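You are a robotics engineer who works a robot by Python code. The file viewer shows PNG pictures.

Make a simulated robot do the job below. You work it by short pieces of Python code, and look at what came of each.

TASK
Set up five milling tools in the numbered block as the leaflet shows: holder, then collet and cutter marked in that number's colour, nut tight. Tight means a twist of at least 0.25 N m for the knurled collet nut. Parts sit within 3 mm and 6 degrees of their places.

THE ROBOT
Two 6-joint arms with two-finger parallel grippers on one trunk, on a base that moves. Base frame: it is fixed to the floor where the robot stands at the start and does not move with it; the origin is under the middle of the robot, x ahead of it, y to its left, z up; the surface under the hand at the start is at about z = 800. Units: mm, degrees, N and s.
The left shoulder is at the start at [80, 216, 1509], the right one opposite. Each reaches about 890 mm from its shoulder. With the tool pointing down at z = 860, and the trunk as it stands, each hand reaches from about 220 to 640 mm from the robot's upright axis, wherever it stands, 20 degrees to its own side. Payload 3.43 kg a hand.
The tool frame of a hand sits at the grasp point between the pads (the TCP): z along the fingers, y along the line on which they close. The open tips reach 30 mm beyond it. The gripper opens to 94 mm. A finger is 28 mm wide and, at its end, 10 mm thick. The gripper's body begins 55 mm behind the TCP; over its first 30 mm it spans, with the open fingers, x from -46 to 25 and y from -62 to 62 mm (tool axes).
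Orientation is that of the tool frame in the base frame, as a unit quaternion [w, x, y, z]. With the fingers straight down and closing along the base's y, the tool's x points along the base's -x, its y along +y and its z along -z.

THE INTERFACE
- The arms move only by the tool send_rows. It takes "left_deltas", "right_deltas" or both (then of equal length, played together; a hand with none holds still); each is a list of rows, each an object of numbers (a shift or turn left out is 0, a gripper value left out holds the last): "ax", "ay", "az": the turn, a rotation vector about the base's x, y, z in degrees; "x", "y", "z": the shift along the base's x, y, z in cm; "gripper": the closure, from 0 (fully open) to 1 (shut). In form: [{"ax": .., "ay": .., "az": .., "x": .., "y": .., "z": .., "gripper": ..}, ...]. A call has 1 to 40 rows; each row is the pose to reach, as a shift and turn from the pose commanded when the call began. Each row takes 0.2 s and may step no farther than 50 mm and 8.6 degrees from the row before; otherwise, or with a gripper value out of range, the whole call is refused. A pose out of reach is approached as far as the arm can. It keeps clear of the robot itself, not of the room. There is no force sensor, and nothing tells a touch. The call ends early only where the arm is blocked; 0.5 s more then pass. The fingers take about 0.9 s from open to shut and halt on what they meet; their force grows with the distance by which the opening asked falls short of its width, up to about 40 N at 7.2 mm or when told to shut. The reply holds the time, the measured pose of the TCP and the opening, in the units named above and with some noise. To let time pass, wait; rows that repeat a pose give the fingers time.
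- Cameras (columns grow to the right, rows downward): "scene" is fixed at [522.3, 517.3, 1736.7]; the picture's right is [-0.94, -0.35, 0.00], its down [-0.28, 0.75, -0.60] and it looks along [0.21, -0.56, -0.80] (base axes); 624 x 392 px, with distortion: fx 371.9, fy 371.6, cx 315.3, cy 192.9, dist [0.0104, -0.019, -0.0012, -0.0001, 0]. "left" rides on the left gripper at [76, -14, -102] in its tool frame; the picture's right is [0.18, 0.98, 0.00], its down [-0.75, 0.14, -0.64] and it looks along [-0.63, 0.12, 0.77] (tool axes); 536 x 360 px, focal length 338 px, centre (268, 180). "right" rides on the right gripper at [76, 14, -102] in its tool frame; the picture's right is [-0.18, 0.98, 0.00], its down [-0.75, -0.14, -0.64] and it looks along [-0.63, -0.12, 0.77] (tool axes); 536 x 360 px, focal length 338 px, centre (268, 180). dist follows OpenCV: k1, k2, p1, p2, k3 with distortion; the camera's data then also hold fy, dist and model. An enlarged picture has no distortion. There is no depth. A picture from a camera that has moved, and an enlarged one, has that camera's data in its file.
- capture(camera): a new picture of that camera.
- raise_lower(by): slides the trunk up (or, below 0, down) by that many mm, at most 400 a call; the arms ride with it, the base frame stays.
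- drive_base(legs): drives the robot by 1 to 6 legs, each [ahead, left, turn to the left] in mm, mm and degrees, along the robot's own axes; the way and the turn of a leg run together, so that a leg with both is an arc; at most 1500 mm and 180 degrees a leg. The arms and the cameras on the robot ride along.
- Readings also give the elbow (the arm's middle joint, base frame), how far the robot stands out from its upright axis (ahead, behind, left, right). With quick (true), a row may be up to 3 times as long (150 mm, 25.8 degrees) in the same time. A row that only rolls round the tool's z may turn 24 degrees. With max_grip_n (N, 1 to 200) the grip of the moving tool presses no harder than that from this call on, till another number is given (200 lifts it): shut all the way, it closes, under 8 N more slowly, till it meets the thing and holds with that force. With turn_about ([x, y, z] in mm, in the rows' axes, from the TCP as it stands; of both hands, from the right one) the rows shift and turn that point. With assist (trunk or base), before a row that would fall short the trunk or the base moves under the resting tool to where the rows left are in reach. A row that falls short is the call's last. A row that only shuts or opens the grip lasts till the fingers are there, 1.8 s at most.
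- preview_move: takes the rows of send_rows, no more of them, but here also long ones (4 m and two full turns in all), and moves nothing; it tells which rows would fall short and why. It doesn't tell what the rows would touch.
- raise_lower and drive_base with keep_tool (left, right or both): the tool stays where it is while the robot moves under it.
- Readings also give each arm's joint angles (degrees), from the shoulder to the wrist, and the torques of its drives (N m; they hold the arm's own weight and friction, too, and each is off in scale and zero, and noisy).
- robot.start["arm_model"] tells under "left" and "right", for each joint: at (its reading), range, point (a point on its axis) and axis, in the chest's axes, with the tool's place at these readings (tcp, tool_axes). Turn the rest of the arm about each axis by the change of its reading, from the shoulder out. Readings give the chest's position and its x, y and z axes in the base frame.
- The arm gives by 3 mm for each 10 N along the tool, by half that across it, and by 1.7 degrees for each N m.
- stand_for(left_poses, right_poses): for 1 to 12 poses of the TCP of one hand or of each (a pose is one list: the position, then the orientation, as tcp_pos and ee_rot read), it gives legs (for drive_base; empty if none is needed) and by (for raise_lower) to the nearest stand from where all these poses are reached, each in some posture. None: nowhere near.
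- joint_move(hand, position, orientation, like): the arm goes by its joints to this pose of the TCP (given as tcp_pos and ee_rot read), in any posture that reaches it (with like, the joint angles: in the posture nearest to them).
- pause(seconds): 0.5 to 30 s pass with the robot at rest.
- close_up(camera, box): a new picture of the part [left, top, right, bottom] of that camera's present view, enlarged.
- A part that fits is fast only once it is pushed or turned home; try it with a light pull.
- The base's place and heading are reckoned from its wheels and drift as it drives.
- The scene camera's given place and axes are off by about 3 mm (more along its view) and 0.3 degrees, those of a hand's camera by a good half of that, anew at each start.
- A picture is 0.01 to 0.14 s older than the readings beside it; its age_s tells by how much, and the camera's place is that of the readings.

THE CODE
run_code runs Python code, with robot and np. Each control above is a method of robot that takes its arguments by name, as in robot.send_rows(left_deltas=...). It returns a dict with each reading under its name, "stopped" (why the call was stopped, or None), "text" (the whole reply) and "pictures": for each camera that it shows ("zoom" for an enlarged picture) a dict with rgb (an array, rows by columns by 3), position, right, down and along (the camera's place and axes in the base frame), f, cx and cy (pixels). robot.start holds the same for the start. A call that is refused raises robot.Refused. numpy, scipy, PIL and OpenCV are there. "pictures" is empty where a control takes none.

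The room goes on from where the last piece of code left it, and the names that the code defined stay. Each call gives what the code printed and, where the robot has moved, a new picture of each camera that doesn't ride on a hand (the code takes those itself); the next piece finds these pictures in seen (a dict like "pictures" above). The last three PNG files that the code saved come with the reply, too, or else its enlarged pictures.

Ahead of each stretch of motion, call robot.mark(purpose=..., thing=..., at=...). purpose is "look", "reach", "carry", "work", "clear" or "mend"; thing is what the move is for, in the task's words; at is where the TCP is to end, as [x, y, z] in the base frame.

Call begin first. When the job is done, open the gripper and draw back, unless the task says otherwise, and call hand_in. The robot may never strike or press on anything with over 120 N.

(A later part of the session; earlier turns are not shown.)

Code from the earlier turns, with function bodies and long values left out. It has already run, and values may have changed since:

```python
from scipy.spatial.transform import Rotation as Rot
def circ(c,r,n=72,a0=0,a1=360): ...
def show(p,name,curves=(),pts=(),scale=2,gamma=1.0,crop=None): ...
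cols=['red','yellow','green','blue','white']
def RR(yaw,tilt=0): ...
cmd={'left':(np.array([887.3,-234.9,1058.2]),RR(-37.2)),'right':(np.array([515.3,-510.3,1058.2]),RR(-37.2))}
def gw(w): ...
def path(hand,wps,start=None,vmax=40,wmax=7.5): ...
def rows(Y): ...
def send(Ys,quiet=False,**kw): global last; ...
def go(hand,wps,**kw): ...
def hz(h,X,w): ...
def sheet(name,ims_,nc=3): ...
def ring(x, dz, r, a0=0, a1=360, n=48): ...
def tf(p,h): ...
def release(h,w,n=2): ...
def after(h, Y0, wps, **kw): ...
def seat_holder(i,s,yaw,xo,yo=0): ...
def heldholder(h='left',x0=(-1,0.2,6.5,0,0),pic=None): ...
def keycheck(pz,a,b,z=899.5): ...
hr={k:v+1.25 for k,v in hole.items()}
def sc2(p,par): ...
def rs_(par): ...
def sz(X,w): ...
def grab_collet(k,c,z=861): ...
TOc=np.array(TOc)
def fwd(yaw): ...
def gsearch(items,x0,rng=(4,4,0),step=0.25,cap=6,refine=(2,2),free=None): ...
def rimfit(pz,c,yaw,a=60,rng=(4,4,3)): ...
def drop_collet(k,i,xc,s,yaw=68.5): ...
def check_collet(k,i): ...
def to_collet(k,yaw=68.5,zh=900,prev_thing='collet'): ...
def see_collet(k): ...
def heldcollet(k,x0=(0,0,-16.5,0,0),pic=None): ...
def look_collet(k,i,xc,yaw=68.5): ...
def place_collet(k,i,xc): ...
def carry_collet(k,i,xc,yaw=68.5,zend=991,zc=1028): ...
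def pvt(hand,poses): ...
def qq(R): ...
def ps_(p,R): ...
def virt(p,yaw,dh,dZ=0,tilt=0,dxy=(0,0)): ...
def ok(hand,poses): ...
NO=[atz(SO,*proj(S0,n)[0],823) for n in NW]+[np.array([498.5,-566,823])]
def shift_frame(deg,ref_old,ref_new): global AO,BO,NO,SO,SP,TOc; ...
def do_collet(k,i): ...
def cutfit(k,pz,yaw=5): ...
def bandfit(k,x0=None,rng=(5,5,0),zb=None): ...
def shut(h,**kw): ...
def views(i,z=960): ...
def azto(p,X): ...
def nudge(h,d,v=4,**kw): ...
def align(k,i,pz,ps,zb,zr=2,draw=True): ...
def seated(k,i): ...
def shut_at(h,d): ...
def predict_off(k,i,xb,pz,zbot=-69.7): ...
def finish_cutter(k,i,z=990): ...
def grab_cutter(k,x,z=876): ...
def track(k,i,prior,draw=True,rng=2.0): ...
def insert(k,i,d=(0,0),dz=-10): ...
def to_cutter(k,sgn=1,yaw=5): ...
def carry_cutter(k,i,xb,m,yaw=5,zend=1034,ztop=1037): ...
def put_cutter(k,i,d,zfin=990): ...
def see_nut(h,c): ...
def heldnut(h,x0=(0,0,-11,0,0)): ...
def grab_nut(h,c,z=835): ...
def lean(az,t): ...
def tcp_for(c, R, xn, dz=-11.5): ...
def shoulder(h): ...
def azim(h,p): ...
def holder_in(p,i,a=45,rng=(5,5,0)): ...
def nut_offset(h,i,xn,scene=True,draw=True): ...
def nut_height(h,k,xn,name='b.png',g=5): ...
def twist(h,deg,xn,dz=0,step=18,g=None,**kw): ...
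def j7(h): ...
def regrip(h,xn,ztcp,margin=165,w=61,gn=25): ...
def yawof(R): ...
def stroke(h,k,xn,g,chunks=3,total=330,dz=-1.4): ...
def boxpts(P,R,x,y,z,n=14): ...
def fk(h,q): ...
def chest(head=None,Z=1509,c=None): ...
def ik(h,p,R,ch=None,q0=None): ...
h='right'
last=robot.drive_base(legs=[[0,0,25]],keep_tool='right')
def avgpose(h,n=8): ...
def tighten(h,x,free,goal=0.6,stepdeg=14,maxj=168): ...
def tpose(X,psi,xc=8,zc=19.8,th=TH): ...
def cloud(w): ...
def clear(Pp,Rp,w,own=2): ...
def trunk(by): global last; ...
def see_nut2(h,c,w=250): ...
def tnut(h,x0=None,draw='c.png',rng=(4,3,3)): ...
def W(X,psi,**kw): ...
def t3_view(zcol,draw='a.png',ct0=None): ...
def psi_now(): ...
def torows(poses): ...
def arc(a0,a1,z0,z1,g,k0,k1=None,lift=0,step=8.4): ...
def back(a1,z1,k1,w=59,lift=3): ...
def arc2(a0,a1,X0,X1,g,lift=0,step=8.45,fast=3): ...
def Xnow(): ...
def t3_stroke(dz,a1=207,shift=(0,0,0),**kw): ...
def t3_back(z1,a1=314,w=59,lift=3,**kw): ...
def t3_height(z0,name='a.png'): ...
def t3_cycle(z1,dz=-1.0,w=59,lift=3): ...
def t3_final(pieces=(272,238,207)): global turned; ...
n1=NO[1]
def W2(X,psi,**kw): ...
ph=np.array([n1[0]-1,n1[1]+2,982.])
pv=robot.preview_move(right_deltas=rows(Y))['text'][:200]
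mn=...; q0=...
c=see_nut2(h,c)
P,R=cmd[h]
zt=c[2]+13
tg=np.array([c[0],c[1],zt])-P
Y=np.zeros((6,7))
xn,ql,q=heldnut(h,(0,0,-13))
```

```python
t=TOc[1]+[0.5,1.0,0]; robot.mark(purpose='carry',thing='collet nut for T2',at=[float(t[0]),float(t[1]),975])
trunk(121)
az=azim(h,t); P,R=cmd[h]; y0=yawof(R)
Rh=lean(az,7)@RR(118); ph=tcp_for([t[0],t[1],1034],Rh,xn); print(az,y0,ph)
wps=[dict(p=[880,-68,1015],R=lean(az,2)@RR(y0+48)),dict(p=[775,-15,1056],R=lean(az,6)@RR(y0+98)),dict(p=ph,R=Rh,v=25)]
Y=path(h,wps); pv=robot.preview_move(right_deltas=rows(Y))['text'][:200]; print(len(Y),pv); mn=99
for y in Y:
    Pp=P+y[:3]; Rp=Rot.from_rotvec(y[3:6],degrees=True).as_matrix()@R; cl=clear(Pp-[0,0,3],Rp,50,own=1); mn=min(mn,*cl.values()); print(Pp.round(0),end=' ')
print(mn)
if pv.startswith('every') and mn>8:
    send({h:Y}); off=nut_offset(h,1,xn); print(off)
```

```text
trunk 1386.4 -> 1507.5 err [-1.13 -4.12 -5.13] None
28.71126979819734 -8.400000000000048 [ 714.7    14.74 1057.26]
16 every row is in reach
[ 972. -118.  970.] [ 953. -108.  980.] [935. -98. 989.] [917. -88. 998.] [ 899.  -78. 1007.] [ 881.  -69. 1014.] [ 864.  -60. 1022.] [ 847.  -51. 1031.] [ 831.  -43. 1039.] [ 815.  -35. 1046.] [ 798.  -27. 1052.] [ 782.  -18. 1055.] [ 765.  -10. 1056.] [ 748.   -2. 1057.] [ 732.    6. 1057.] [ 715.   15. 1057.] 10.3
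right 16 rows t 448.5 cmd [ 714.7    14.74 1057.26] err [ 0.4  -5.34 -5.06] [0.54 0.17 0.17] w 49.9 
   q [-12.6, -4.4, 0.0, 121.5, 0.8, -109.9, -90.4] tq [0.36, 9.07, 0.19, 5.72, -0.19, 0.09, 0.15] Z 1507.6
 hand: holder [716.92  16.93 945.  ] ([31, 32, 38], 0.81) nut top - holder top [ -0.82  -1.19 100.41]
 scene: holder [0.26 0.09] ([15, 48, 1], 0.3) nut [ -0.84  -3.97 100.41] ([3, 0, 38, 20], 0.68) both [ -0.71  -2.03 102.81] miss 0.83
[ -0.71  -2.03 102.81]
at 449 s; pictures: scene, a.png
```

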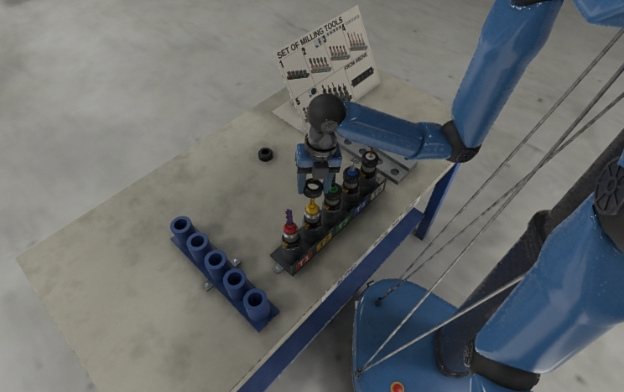

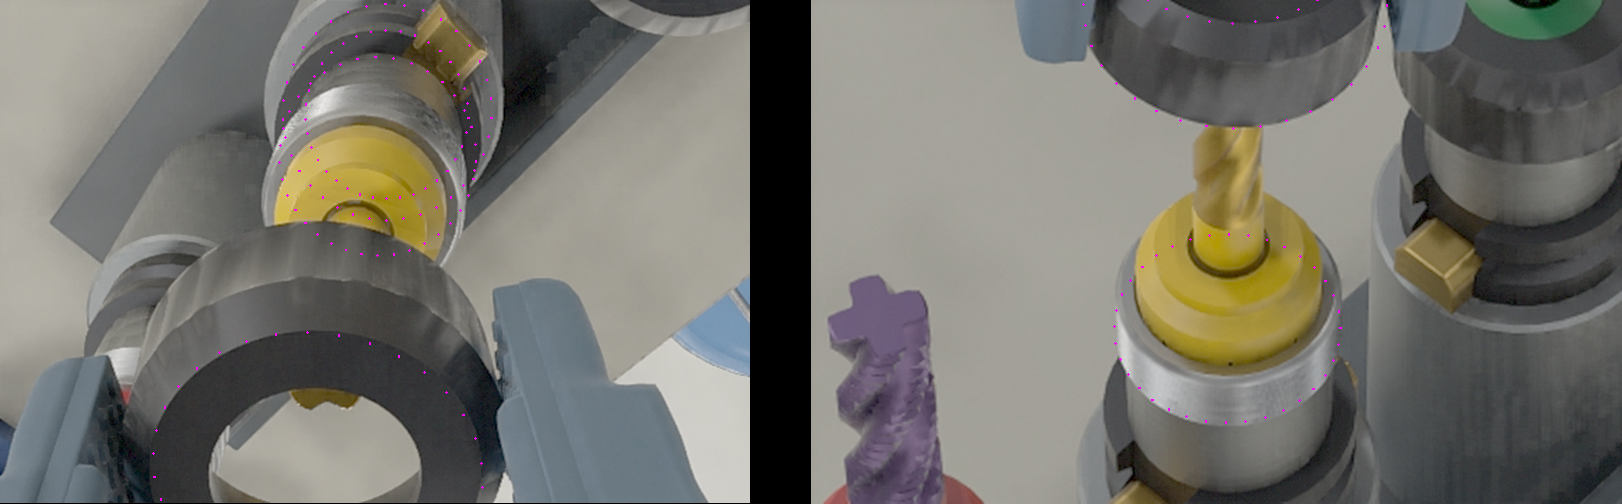

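```python
cmd[h]=(cmd[h][0]+[0,-4.3,-4.3],cmd[h][1])
def nut_offset2(h,i,xn):
    t=TOc[i]; pz=hz(h,[*t[:2],945],200); P,R=cmd[h]; a=azto(pz,t); k=cols[i]
    its=[(pz,-13,20.1,a-45,a+45,0),(pz,-39.3,23.2,a-30,a+30,0),(pz,0,19.2,a-60,a+60,0)][:2]+[(pz,9.8,hr[k],a-60,a+60,0)]
    x,ql=gsearch(its,[*t,0,0],rng=(5,5,3),step=.3,refine=(3,2)); top=P+R@np.array([-xn[0],xn[1],-xn[2]]); off=top-x[:3]; print(' hand: holder',x[:3],ql,'nut top - holder top',off)
    ps=sz(t+[0,0,off[2]/2],75); xs,ql=holder_in(ps,i,a=55); a=azto(ps,t); X=xs[:3]+off
    tilt=Rot.from_matrix(R@RR(yawof(R)).T).as_rotvec(degrees=True)[:2]
    its=[(ps,0,21.05,a-50,a+50,0),(ps,0,13.4,0,360,0),(ps,-23,25,a-50,a+50,0),(ps,-4,25,a-50,a+50,0)]
    y,q2=gsearch(its,[*X,*tilt],rng=(4,4,0)); print(' scene: holder',xs[:2]-t[:2],ql,'nut',y[:3]-xs[:3],q2)
    sheet('a.png',[show(pz,None,[ring(x,-13,20.1,n=36),ring(x,-39.3,23.2,n=36),ring(x,9.8,hr[k],n=24)],scale=1.5,gamma=.5),show(ps,None,[ring(xs,-13,20.1,n=36),ring(y,0,21.05),ring(y,-23,25)],scale=1.4,gamma=.5)],2)
    return off,y[:3]-xs[:3],x[:3]
o1,o2,hx=nut_offset2(h,1,xn)
```

```text
hand: holder [717.19  16.3  947.7 ] ([15, 44, 48], 0.12) nut top - holder top [-1.1  -4.85 93.42]
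 scene: holder [-0.17  0.62] ([48, 9, 0], 0.09) nut [ 0.2  -9.66 93.42] ([48, 46, 36, 15], 0.43)
at 449 s; pictures: a.png
```

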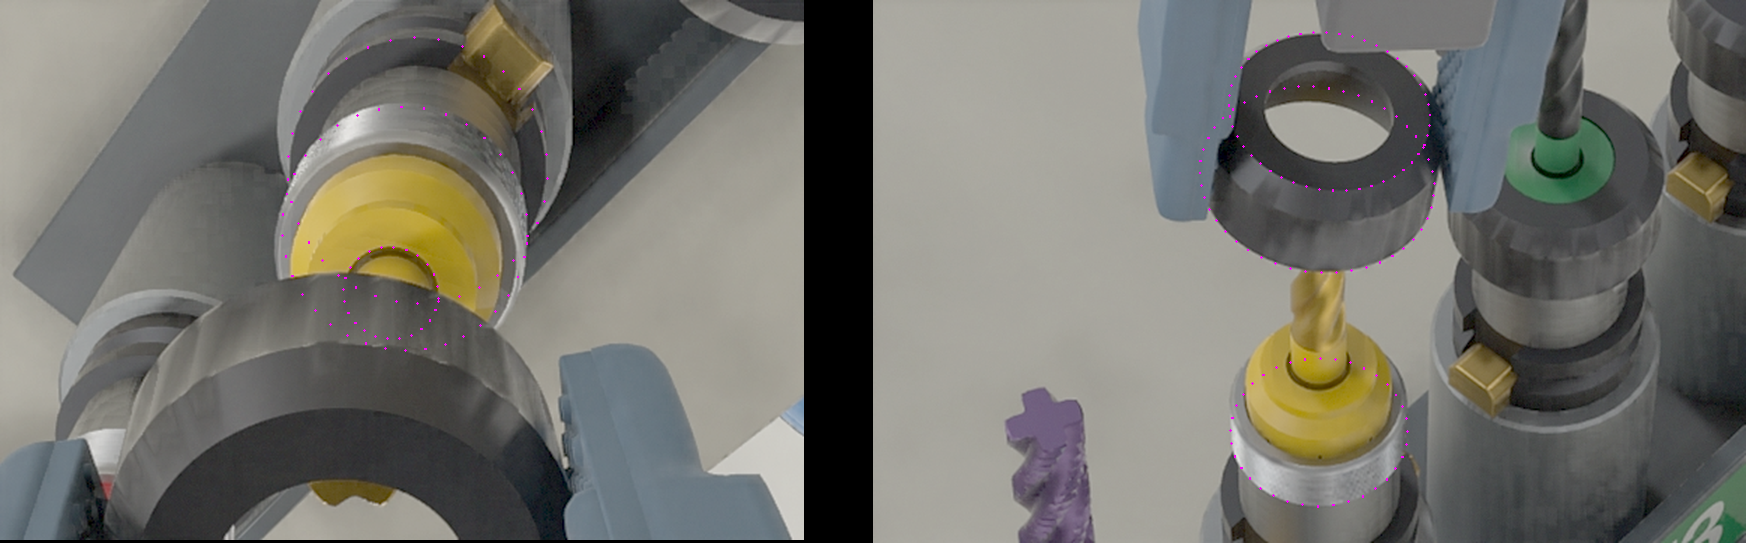

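```python
c=np.array([716.7,16.3])
wps=[dict(p=tcp_for([*c,1014],lean(az,4.5)@RR(133),xn),R=lean(az,4.5)@RR(133),v=10),dict(p=tcp_for([*c,988],RR(156),xn),R=RR(156),v=12),dict(p=tcp_for([*c,962],RR(178),xn),R=RR(178),v=10)]
Y=path(h,wps); pv=robot.preview_move(right_deltas=rows(Y))['text'][:200]; print(len(Y),pv)
if pv.startswith('every'):
    send({h:Y}); o1,o2,hx=nut_offset2(h,1,xn); off=nut_offset(h,1,xn,draw=False)
```

```text
8 every row is in reach
right 8 rows t 450.6 cmd [716.91  16.04 985.47] err [-1.01  0.36 -0.57] [-0.11  0.12  0.28] w 49.9 
   q [-14.2, -2.3, 0.0, 107.2, -0.1, -105.0, -149.2] tq [0.09, 9.48, 0.39, 6.15, -0.12, -0.09, 0.08] Z 1507.6
 hand: holder [712.24  14.09 947.29] ([10, 21, 35], 0.62) nut top - holder top [ 4.46  2.21 26.21]
 scene: holder [ 0.3  -0.23] ([7, 48, 27], 0.35) nut [ 0.27  0.18 26.21] ([18, 22, 13, 9], 0.71)
 hand: holder [718.4   15.14 945.  ] ([48, 48, 1], 0.33) nut top - holder top [-1.7   1.16 28.5 ]
 scene: holder [0.16 0.05] ([7, 48, 2], 0.21) nut [-1.06  0.5  28.5 ] ([21, 29, 19, 9], 0.83) both [-1.3   1.08 29.39] miss 0.01
at 451 s; pictures: scene, a.png
```

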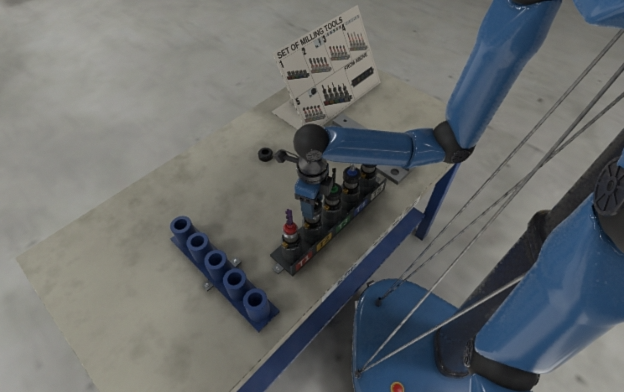

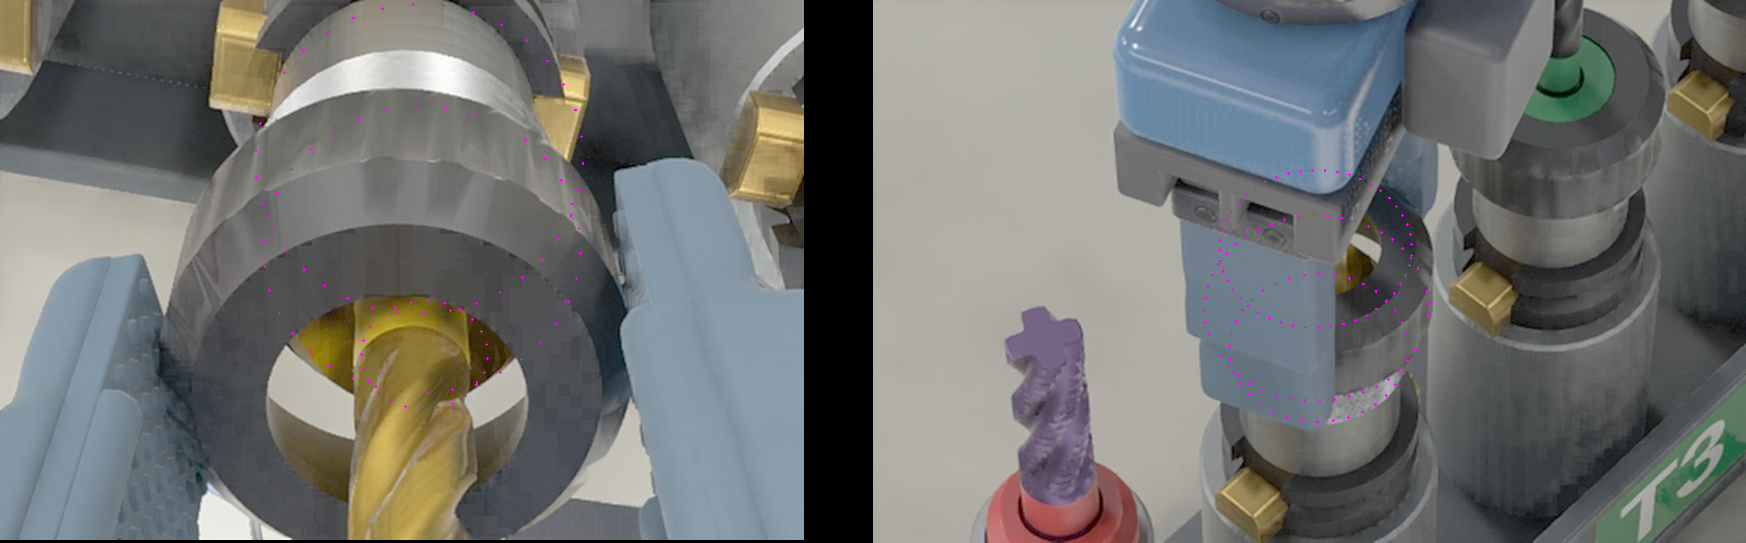

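```python
P=cmd[h][0]
go(h,[dict(p=P+[1.4,-1.1,-3.5],R=RR(186),v=4),dict(p=P+[1.4,-1.1,-13.6],R=RR(193),v=4)])
hg,x=nut_height(h,'yellow',xn,'a.png',g=7.3)
```

```text
right 4 rows t 451.7 cmd [718.31  14.94 971.87] err [-1.91  0.06  3.53] [-0.13  0.1   0.1 ] w 49.9 
   q [-13.9, -2.4, 0.0, 105.4, -0.1, -103.1, -164.3] tq [0.4, 6.14, 0.37, 3.93, 0.05, -0.25, 0.12] Z 1507.6
 nut [  0.12  -0.24 -11.9 ] [-0.05  0.52] nut top above collet 6.69 side 0.65 ([48, 47, 48], 0.44)
at 452 s; pictures: scene, a.png
```

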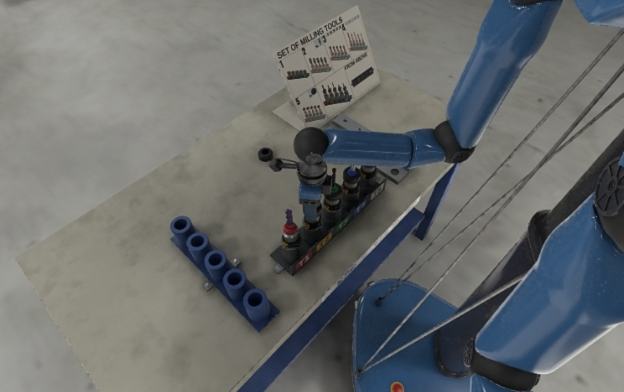

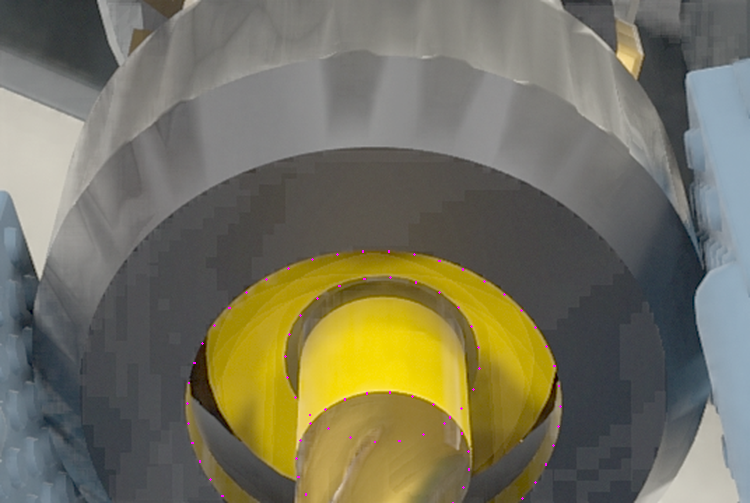

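```python
robot.mark(purpose='work',thing='collet nut on T2',at=[717,15,971])
hg,x=stroke(h,'yellow',x,5.5,chunks=1,total=330,dz=-1.0)
def s_height(i,z0,name=None):
    t=TOc[i]; ps=sz([*t[:2],950],50); a=azto(ps,t)
    its=[(ps,0,21.05,a-70,a+70,0),(ps,0,13.4,a-120,a+120,0),(ps,0,21.05,a+120,a+165,0),(ps,0,21.05,a-165,a-120,0)]
    y,q3=gsearch(its,[t[0]+.1,t[1]-.3,z0,0,0],rng=(0.01,0.01,3),free=[2]); print(' T',i+1,'scene nut top',round(y[2],2),q3)
    if name: show(ps,name,[ring(y,0,21.05),ring(y,0,13.4)],scale=1.4,gamma=.5)
    return y[2]
```

```text
right 15 rows t 455.1 cmd [718.28  14.99 970.87] err [-1.68 -0.19  3.53] [-0.15  0.06 -0.18] w 49.9 
   q [-13.9, -2.3, 0.0, 105.1, -0.1, -103.0, 165.8] tq [0.6, 8.02, 0.57, 4.59, 0.05, 0.01, 0.18] Z 1507.5
 nut [ -0.04  -0.18 -11.58] [0.21 0.85] nut top above collet 4.72 side 0.57 ([48, 48, 48], 0.53)
at 455 s; pictures: scene, a.png
```

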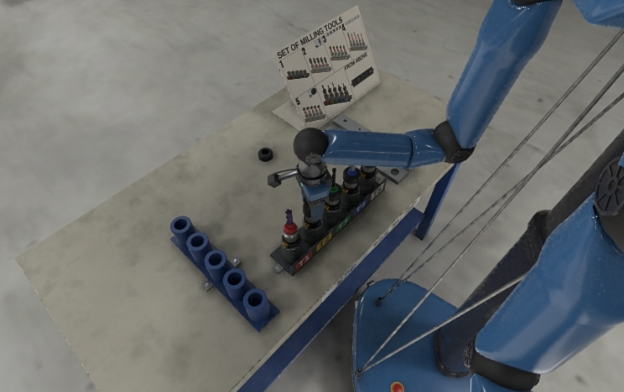

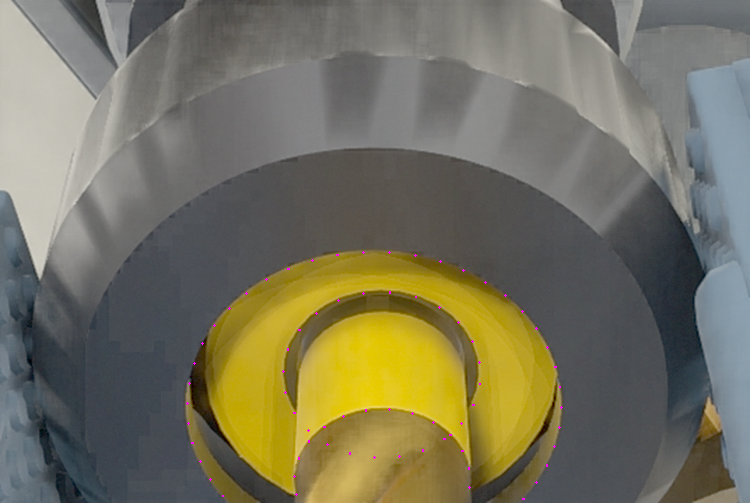

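```python
for k_,zt in enumerate((972.6,971.2,969.8)):
    regrip(h,(x[0],0),zt)
    x,ql,q=heldnut(h,(0,0,-10.5)); print(' regrip nut in hand',x,ql)
    if abs(x[0])>2.8 or last['stopped']: break
    hg,x=stroke(h,'yellow',x,hg-1.4,chunks=1,total=330,dz=-1.8)
    if last['stopped'] or last['right_joint torques'][6]>0.35: break
```

```text
right 18 rows t 460.6 cmd [718.31  15.02 972.6 ] err [-1.41 -0.02  1.7 ] [-0.3   0.54  0.09] w 49.8 
   q [-13.9, -2.1, 0.0, 104.9, 0.0, -103.3, -165.2] tq [0.33, 8.72, 0.25, 4.38, -0.06, 0.14, 0.06] Z 1507.5
 regrip nut in hand [  0.51  -0.25 -11.93  -0.09   0.79] ([43, 41, 48], 0.18)
right 15 rows t 464.0 cmd [718.18  15.25 970.8 ] err [-0.88 -0.35  1.3 ] [-0.36 -0.02  0.1 ] w 49.8 
   q [-14.0, -2.3, 0.0, 104.8, -0.2, -102.7, 164.9] tq [0.23, 7.14, 0.22, 4.05, 0.03, 0.03, 0.2] Z 1507.5
 nut [  0.2   -0.17 -11.48] [0.02 0.81] nut top above collet 3.34 side 0.56 ([48, 48, 48], 0.41)
right 18 rows t 469.4 cmd [718.04  15.12 971.2 ] err [-1.64 -0.52 -0.6 ] [-0.05  0.46 -0.03] w 49.8 
   q [-13.8, -2.3, 0.0, 104.5, 0.1, -102.6, -165.1] tq [0.8, 10.52, 0.22, 6.35, -0.16, -0.04, 0.15] Z 1507.5
 regrip nut in hand [ 0.13 -0.24 -9.84  0.02  1.01] ([41, 42, 48], 0.2)
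right 15 rows t 472.8 cmd [718.01  15.17 969.4 ] err [-0.81  0.33 -0.3 ] [-0.    0.62  0.09] w 49.8 
   q [-13.6, -2.1, 0.0, 104.1, 0.2, -102.5, 164.7] tq [2.02, 12.1, -0.13, 6.98, -0.68, 0.33, 0.19] Z 1507.5
 nut [ 0.13 -0.22 -9.87] [0.13 0.76] nut top above collet 1.98 side 0.54 ([48, 48, 48], 0.5)
right 18 rows t 477.8 cmd [717.91  15.08 969.8 ] err [ 0.49 -0.38  0.1 ] [-0.29  0.54  0.04] w 49.7 
   q [-13.8, -2.3, 0.0, 104.5, 0.1, -102.8, -164.8] tq [-0.16, 10.08, 0.02, 5.87, -0.29, -0.11, 0.1] Z 1507.4
 regrip nut in hand [ -0.05  -0.25 -11.58  -0.07   0.88] ([41, 41, 48], 0.21)
right 15 rows t 481.2 cmd [717.92  15.06 968.  ] err [-2.22 -0.76  1.6 ] [-0.19  0.17 -0.07] w 49.6 
   q [-13.9, -2.5, 0.0, 104.4, -0.2, -102.1, 165.3] tq [0.15, 8.4, 0.33, 4.72, -0.43, -0.1, 0.12] Z 1507.5
 nut [ -0.02  -0.25 -11.74] [0.19 0.25] nut top above collet 0.5 side 0.43 ([48, 48, 25], 0.58)
at 481 s; pictures: scene, a.png
```

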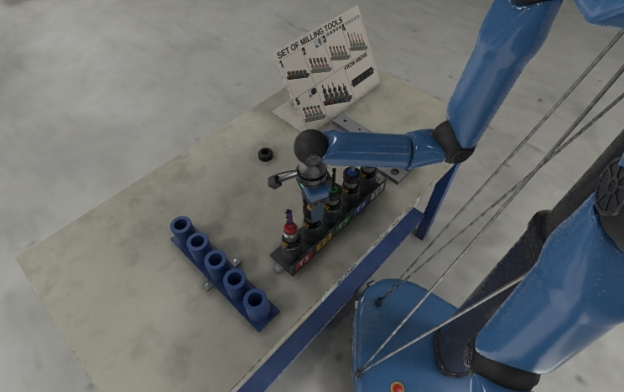

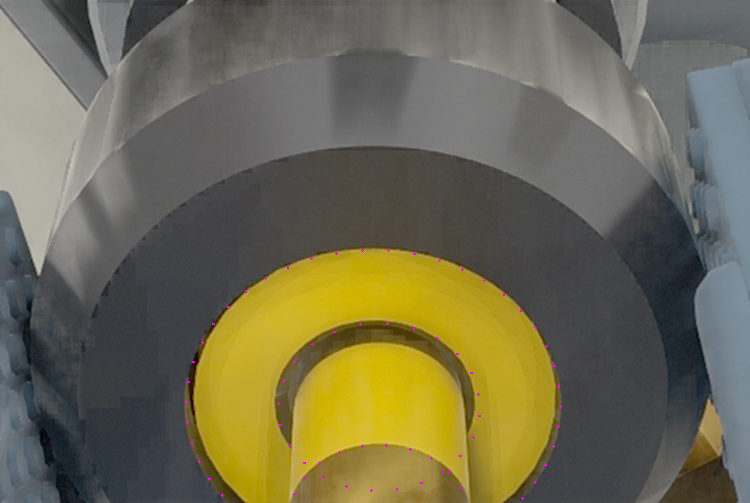

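```python
regrip(h,(x[0],0),968.5,gn=200)
x,ql,q=heldnut(h,(0,0,-10.5)); print(x)
tighten(h,x,132,goal=0.55,stepdeg=20)
hg,x=nut_height(h,'yellow',x,'a.png',g=0)
print(last['right_gripper_width'])
```

```text
right 18 rows t 487.1 cmd [717.93  15.07 968.5 ] err [ 0.07 -0.07 -0.5 ] [-0.27  0.31  0.08] w 49.2 
   q [-13.9, -2.2, 0.0, 104.1, -0.1, -102.5, -165.1] tq [0.02, 9.12, -0.04, 4.11, -0.25, 0.03, 0.16] Z 1507.5
[  0.94  -0.26 -12.06  -0.21   0.55]
right 6 rows t 488.7 cmd [716.58  14.02 967.95] err [1.62 0.38 1.35] [ 0.53 -0.22  0.31] w 49.2 
   q [-13.5, -2.9, 0.0, 104.9, 0.4, -101.5, -33.6] tq [1.56, 6.32, 0.05, 4.12, -0.54, -0.67, 0.41] Z 1507.5
  J7 -13.5 tq 0.54 lag 0.39
  J7 6.4 tq 0.49 lag 0.67
  J7 26.8 tq 0.46 lag 0.48
  J7 46.1 tq 0.83 lag 1.16
 nut [  2.7   -0.18 -10.51] [0.16 0.99] nut top above collet 0.5 side -0.02 ([32, 15, 48], 0.27)
48.0
at 493 s; pictures: scene, a.png
```

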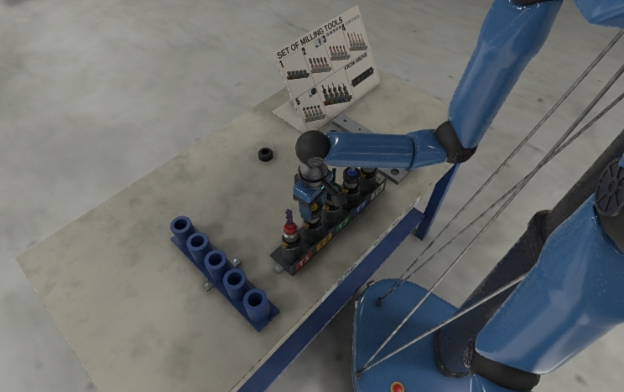

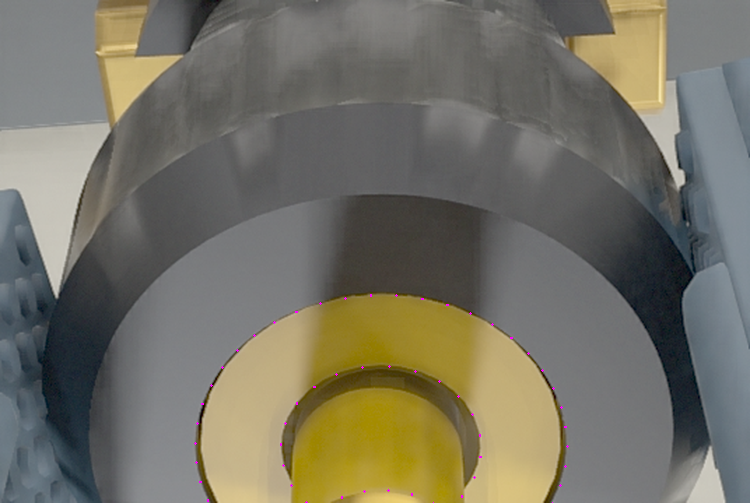

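```python
P,R=cmd[h]; y0=yawof(R); n2=NO[2]; ph=np.array([n2[0],n2[1],980.])
Y=after(h,release(h,61),[dict(p=P+[0,0,38],R=RR(y0),v=18),dict(p=P+np.r_[55*fwd(-25),56],R=RR(y0+8),v=32),dict(p=[870,-108,1008],R=RR(y0+44)),dict(p=ph,R=RR(y0+84),g=gw(66))])
pv=robot.preview_move(right_deltas=rows(Y))['text'][:200]; print(len(Y),pv); mn=99
for j,y in enumerate(Y):
    Pp=P+y[:3]; Rp=Rot.from_rotvec(y[3:6],degrees=True).as_matrix()@R; cl=clear(Pp-[0,0,2],Rp,61,own=1); print(Pp.round(0),{k:float(v) for k,v in cl.items()})
    if j: mn=min(mn,*cl.values())
if pv.startswith('every') and mn>8:
    robot.mark(purpose='reach',thing='collet nut for T1',at=[float(n2[0]),float(n2[1]),840])
    send({h:Y}); c=see_nut(h,n2)
    t=TOc[0]; ps=sz([*t[:2],990],60); show(ps,'a.png',[circ([*t[:2],1022],8),circ([*t[:2],954.8],9.25),circ([*t[:2],932],20.1)],scale=1.8,gamma=.55)
    for i in (1,2,3,4): s_height(i,957)
```

```text
14 every row is in reach
[716.  15. 968.] {1: 10.0, 2: 9.6, 3: 8.6, 4: 87.3, 5: 166.7}
[716.  15. 990.] {1: 15.0, 2: 24.0, 3: 13.6, 4: 88.4, 5: 167.2}
[ 717.   15. 1007.] {1: 18.8, 2: 24.0, 3: 17.6, 4: 92.7, 5: 169.5}
[ 746.    2. 1021.] {1: 31.5, 2: 23.7, 3: 31.3, 4: 96.6, 5: 172.8}
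[ 778.  -16. 1023.] {1: 49.5, 2: 43.9, 3: 55.1, 4: 107.3, 5: 178.3}
[ 804.  -38. 1021.] {1: 74.8, 2: 65.9, 3: 64.4, 4: 122.3, 5: 185.2}
[ 826.  -60. 1017.] {1: 102.4, 2: 87.2, 3: 68.5, 4: 130.8, 5: 182.6}
[ 846.  -83. 1013.] {1: 130.4, 2: 99.0, 3: 79.2, 4: 133.7, 5: 175.9}
[ 868. -106. 1008.] {1: 159.9, 2: 99.0, 3: 107.5, 4: 139.6, 5: 180.6}
[ 890. -129. 1004.] {1: 191.6, 2: 99.0, 3: 145.8, 4: 158.1, 5: 187.2}
[ 913. -153.  999.] {1: 221.5, 2: 99.0, 3: 175.2, 4: 186.9, 5: 204.3}
[ 935. -176.  993.] {1: 252.2, 2: 99.0, 3: 203.9, 4: 213.2, 5: 228.9}
[ 957. -200.  987.] {1: 284.1, 2: 99.0, 3: 235.2, 4: 237.4, 5: 258.2}
[ 979. -225.  980.] {1: 316.7, 2: 99.0, 3: 265.5, 4: 265.0, 5: 283.0}
right 14 rows t 497.2 cmd [ 978.55 -224.78  980.  ] err [-1.25 -0.22 -2.2 ] [ 0.28 -0.23  0.12] w 66.1 
   q [22.8, 37.1, 0.0, 49.0, 0.3, -85.9, -73.8] tq [0.38, 20.69, 0.64, 5.62, -0.1, -0.16, 0.18] Z 1507.9
nut pred [ 978.55 -224.78  823.  ] seen [ 978.32 -225.91  825.2 ] ([41, 41], 0.16)
 T 2 scene nut top 957.29 ([42, 35, 47, 47], 0.47)
 T 3 scene nut top 957.12 ([48, 33, 48, 48], 0.35)
 T 4 scene nut top 957.1 ([47, 38, 35, 44], 0.53)
 T 5 scene nut top 957.82 ([39, 35, 48, 48], 0.46)
at 497 s; pictures: scene, c.png, a.png
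```

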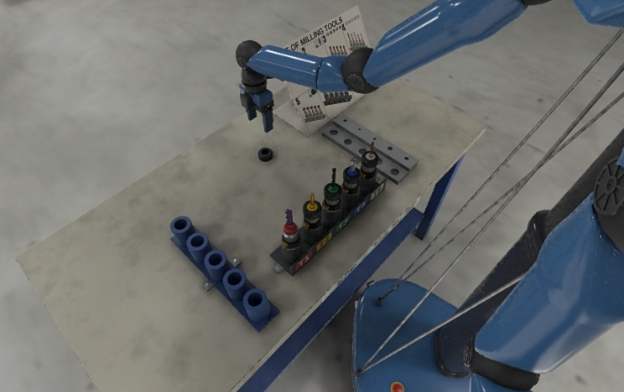

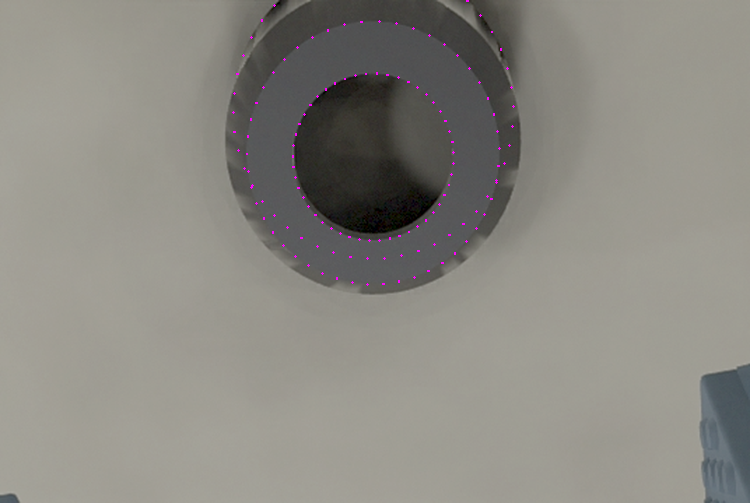

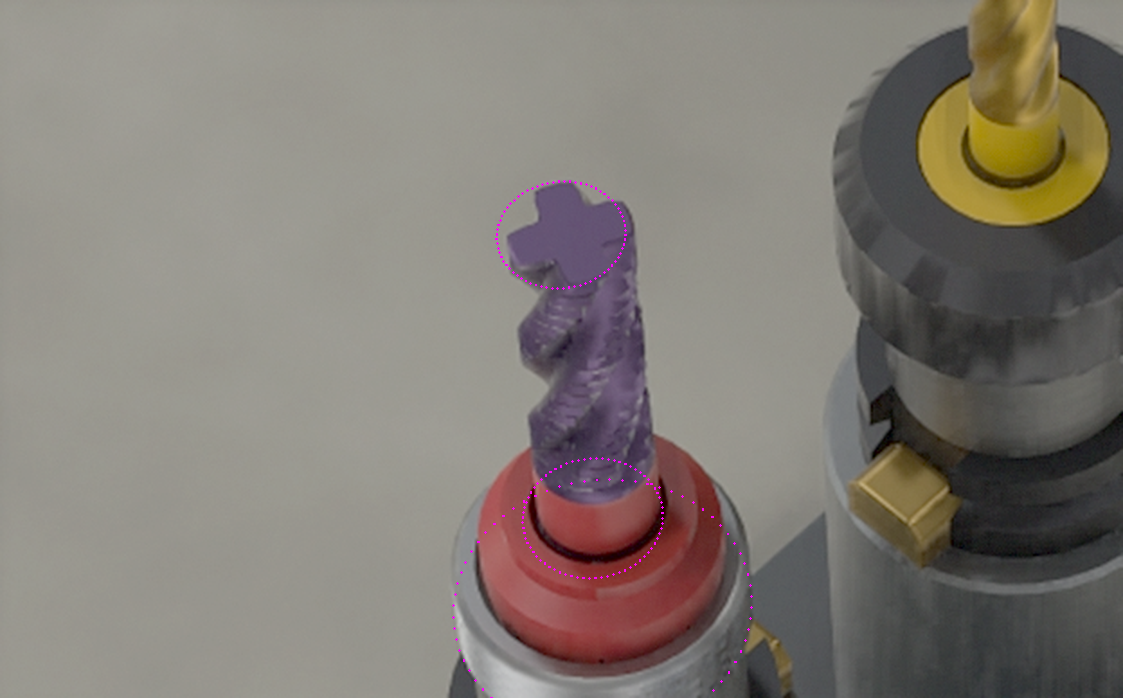

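```python
ims=[]
for i in range(5):
    t=TOc[i]; ps=sz([*t[:2],935],55); a=azto(ps,t); k=cols[i]
    its=[(ps,-39.3,18.1,a-50,a+50,0),(ps,-39.3,23.2,a-45,a+45,0)]+([(ps,-13,20.1,a-70,a+70,0)] if i==0 else [])
    xs,ql=gsearch(its,[*t,0,0],rng=(3,3,0),refine=(3,2))
    b,q2=gsearch([(ps,0,hr[k],a-80,a+80,0)],[xs[0],xs[1],955.7,0,0],rng=(0.01,0.01,4),free=[2])
    cur=[ring(xs,-39.3,18.1,a-80,a+80,20),ring(xs,-39.3,23.2,a-80,a+80,20),ring(b,0,hr[k],a-80,a+80,14)]
    s=f'T{i+1} holder {np.round(xs[:2]-t[:2],2)} {ql} collet ring z {b[2]:.2f} {q2}'
    if i:
        y,q3=gsearch([(ps,0,21.05,a-70,a+70,0),(ps,0,13.4,a-120,a+120,0),(ps,-23,25,a-50,a+50,0)],[xs[0],xs[1],957,0,0],rng=(0.01,0.01,3),free=[2]); s+=f' nut top {y[2]:.2f} {q3}'; cur+=[ring(y,0,21.05,n=30),ring(y,-23,25,a-80,a+80,20)]
    else: cur.append(ring(xs,-13,20.1,a-90,a+90,24))
    print(s); ims.append(show(ps,None,cur,scale=1.25,gamma=.5,crop=(130,0,500,388)))
sheet('a.png',ims,3)
```

```text
T1 holder [ 0.52 -0.22] ([36, 36, 25], 0.69) collet ring z 959.30 ([27], 1.02)
T2 holder [ 0.89 -0.14] ([36, 29], 0.46) collet ring z 959.00 ([36], 0.38) nut top 957.51 ([19, 22, 36], 0.81)
T3 holder [ 0.42 -0.11] ([45, 34], 0.42) collet ring z 956.78 ([44], 0.87) nut top 957.56 ([46, 39, 39], 1.0)
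T4 holder [ 0.98 -0.28] ([41, 35], 0.64) collet ring z 958.58 ([39], 0.56) nut top 957.18 ([26, 24, 28], 0.76)
T5 holder [ 0.36 -1.15] ([48, 19], 0.19) collet ring z 956.69 ([48], 0.18) nut top 957.38 ([37, 33, 42], 0.98)
at 497 s; pictures: a.png
```

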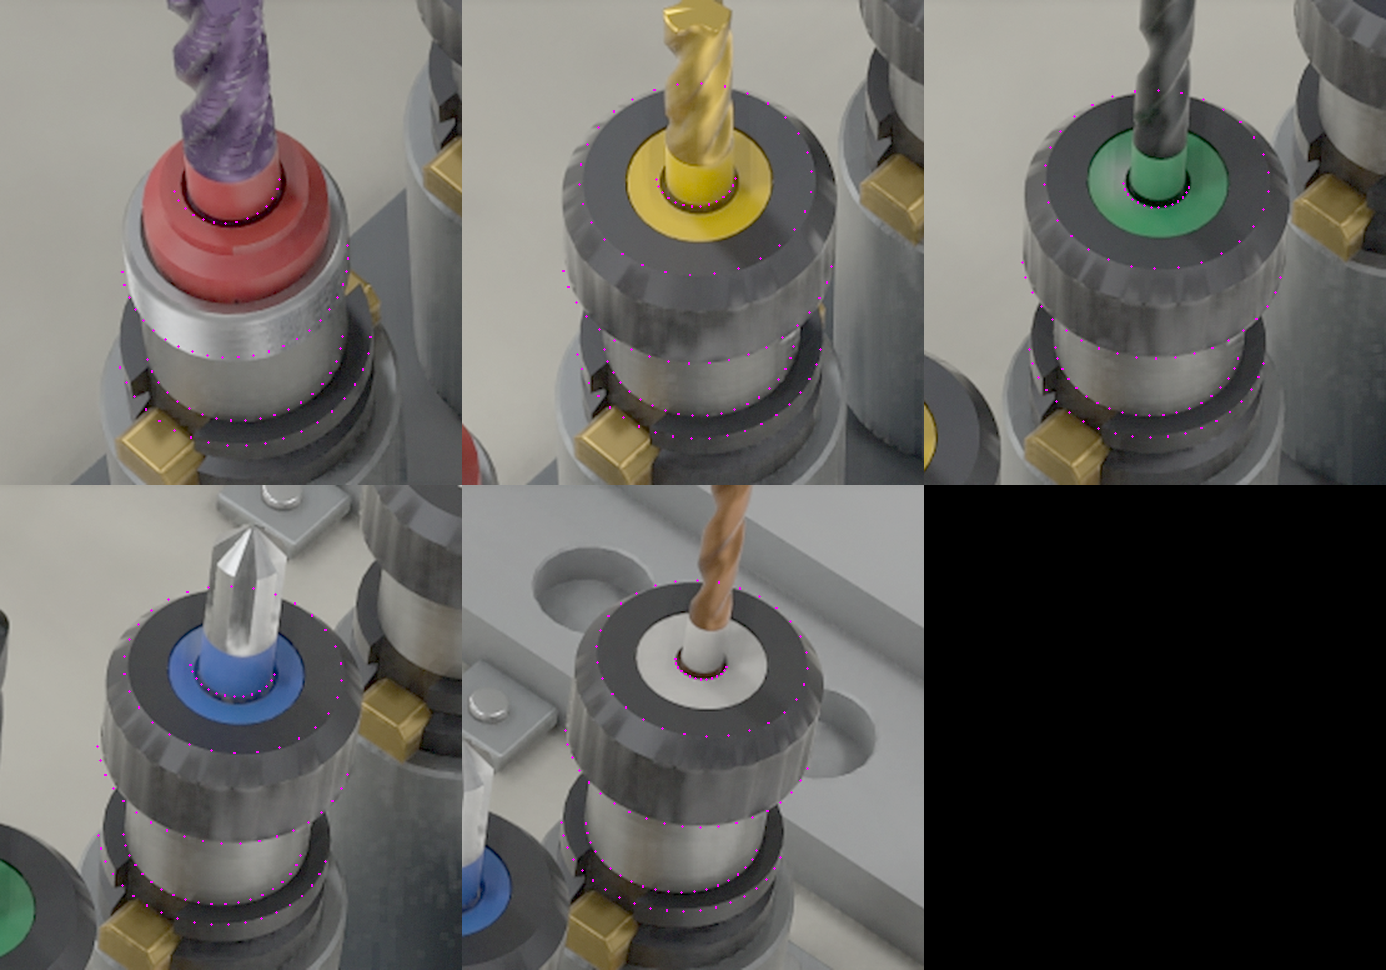

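```python
trunk(-115); c=see_nut2(h,c)
P,R=cmd[h]; tg=np.array([c[0],c[1],c[2]+16.5])-P; print(tg)
Y=np.zeros((5,7))
for j,f in enumerate((.38,.74,1,1,1)): Y[j,:2]=tg[:2]*min(1,2*f); Y[j,2]=tg[2]*f; Y[j,5]=7*min(3,j+1); Y[j,6]=gw(63)
Y[4,6]=1; pv=robot.preview_move(right_deltas=rows(Y))['text'][:150]; print(pv)
if abs(tg[:2]).max()<5 and pv.startswith('every'):
    send({h:Y},max_grip_n=25)
    xn,ql,q=heldnut(h,(0,0,-16)); print('in hand',xn,ql); show(q,'b.png',[ring(xn,0,13.4),ring(xn,0,21.05),ring(xn,-23,25)],gamma=.5)
```

```text
trunk 1507.9 -> 1394.8 err [-0.05  0.18 -1.9 ] None
nut pred [ 978.32 -225.91  825.2 ] seen [ 978.91 -225.14  824.47] ([46, 39], 0.28)
[  0.35  -0.36 -24.03]
every row is in reach
right 5 rows t 501.1 cmd [ 978.91 -225.14  840.97] err [ 1.49 -0.96 -0.97] [0.25 0.24 0.22] w 49.4 
   q [23.0, 40.1, 0.0, 38.8, 0.3, -79.1, -95.0] tq [0.56, 21.5, 0.08, 5.48, -0.14, -0.16, 0.12] Z 1394.7
in hand [  1.11  -0.24 -15.26  -0.16   0.44] ([46, 48, 48], 0.14)
at 501 s; pictures: scene, c.png, b.png
```

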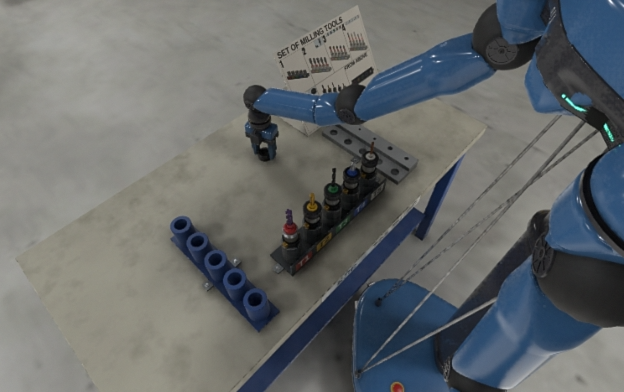

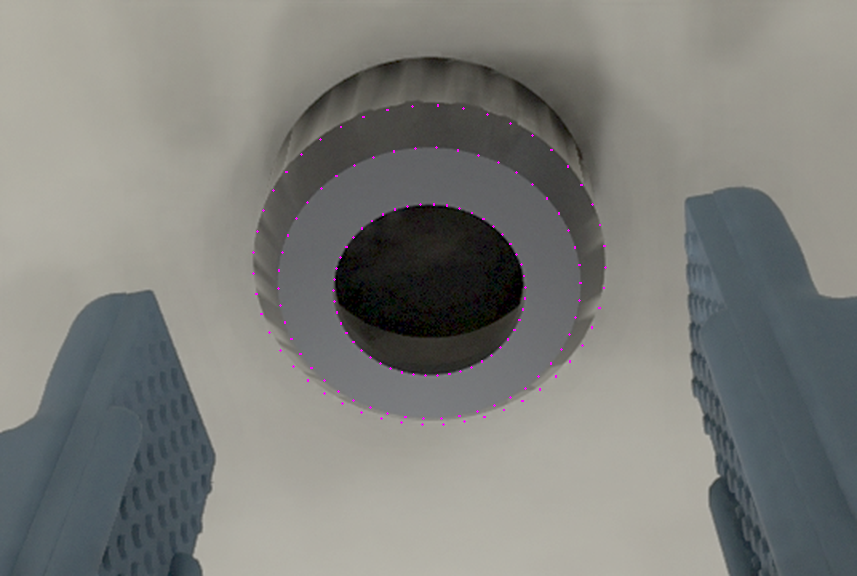

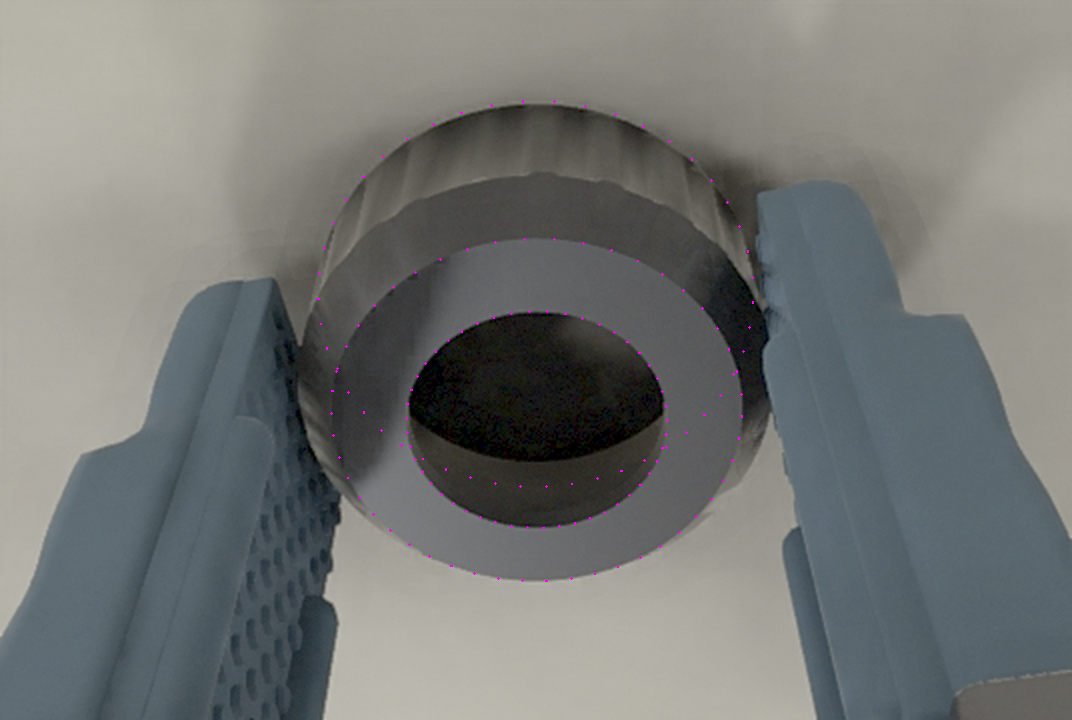

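```python
t=TOc[0]+[0.5,0.5,0]; robot.mark(purpose='carry',thing='collet nut for T1',at=[float(t[0]),float(t[1]),978])
trunk(114)
az=azim(h,t); P,R=cmd[h]; y0=yawof(R)
Rh=lean(az,9)@RR(172); ph=tcp_for([t[0],t[1],1046],Rh,xn); print(az,y0,ph)
wps=[dict(p=[905,-75,1015],R=lean(az,3)@RR(y0+32)),dict(p=[805,48,1071],R=lean(az,8)@RR(y0+66)),dict(p=ph,R=Rh,v=25)]
Y=path(h,wps); pv=robot.preview_move(right_deltas=rows(Y))['text'][:200]; print(len(Y),pv); mn=99
for y in Y:
    Pp=P+y[:3]; Rp=Rot.from_rotvec(y[3:6],degrees=True).as_matrix()@R; cl=clear(Pp-[0,0,3],Rp,50,own=0); mn=min(mn,*cl.values()); print(Pp.round(0),end=' ')
print(mn)
if pv.startswith('every') and mn>8:
    send({h:Y}); o1,o2,hx=nut_offset2(h,0,xn)
```

```text
trunk 1394.7 -> 1506.2 err [ 1.09 -2.36 -3.37] None
35.79870604287196 86.70000000000017 [ 746.86   86.8  1072.53]
11 every row is in reach
[ 963. -185.  970.] [ 945. -148.  985.] [ 927. -112. 1000.] [ 907.  -78. 1014.] [ 886.  -46. 1029.] [ 863.  -16. 1045.] [ 840.   13. 1060.] [ 816.   38. 1069.] [ 793.   58. 1072.] [ 770.   74. 1072.] [ 747.   87. 1073.] 21.9
right 11 rows t 505.8 cmd [ 746.86   86.8  1072.53] err [-1.96 -1.5  -1.73] [0.   0.49 0.09] w 49.4 
   q [-20.6, 6.0, 0.0, 113.2, 0.5, -110.6, -136.6] tq [1.01, 12.74, -0.26, 5.43, -0.06, 0.01, 0.08] Z 1506.3
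 hand: holder [751.77  88.47 952.66] ([22, 37, 47], 0.37) nut top - holder top [ -4.03   0.12 104.7 ]
 scene: holder [-0.42  0.32] ([45, 2, 0], 0.17) nut [ -4.39   0.22 104.7 ] ([33, 18, 11, 8], 0.6)
at 506 s; pictures: scene, a.png
```

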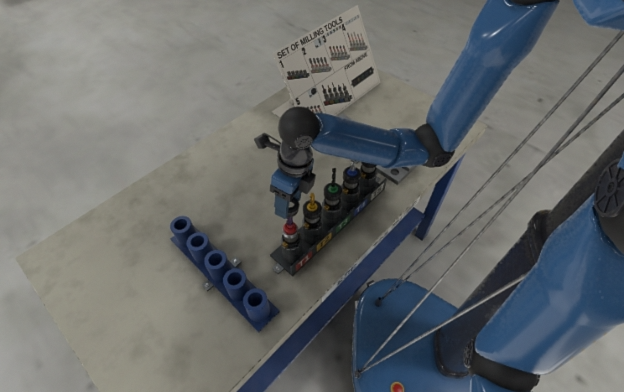

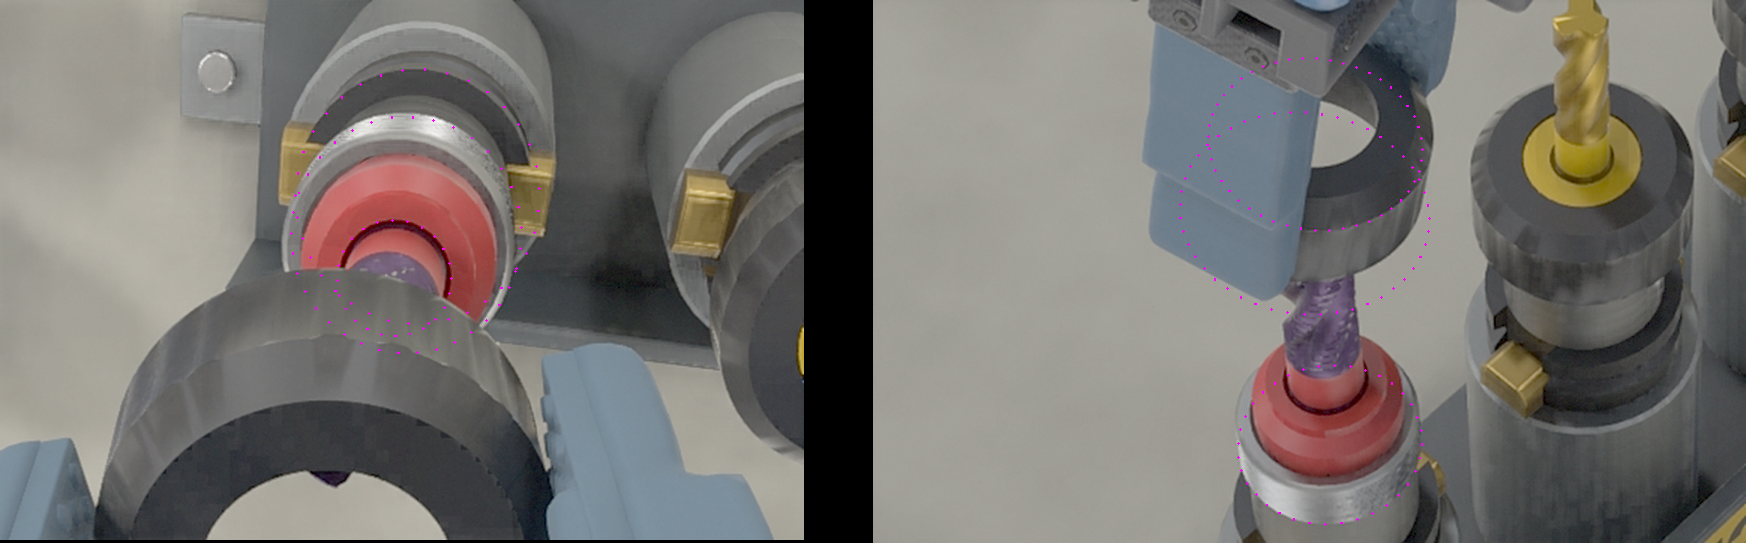

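```python
c=np.array([750.5,89.5])
wps=[dict(p=tcp_for([*c,1016],lean(az,4)@RR(180),xn),R=lean(az,4)@RR(180),v=11),dict(p=tcp_for([*c,990],RR(188),xn),R=RR(188),v=12),dict(p=tcp_for([*c,963.5],RR(196),xn),R=RR(196),v=10)]
Y=path(h,wps); pv=robot.preview_move(right_deltas=rows(Y))['text'][:200]; print(len(Y),pv)
if pv.startswith('every'):
    send({h:Y}); off=nut_offset(h,0,xn)
```

```text
7 every row is in reach
right 7 rows t 507.6 cmd [751.63  89.58 990.26] err [ 0.37 -2.18 -2.26] [-0.31  0.54 -0.02] w 49.4 
   q [-20.3, 8.8, 0.0, 94.9, 0.1, -104.3, -160.8] tq [0.02, 13.01, 0.35, 6.51, -0.13, -0.1, 0.14] Z 1506.0
 hand: holder [746.79  91.6  945.  ] ([31, 4, 48], 0.3) nut top - holder top [ 3.71 -2.1  30.  ]
 scene: holder [ 0.14 -0.18] ([23, 44, 13], 0.45) nut [ 2.51 -0.68 30.  ] ([20, 23, 18, 20], 0.8) both [ 2.84 -2.16 28.2 ] miss 0.48
at 508 s; pictures: scene, a.png
```

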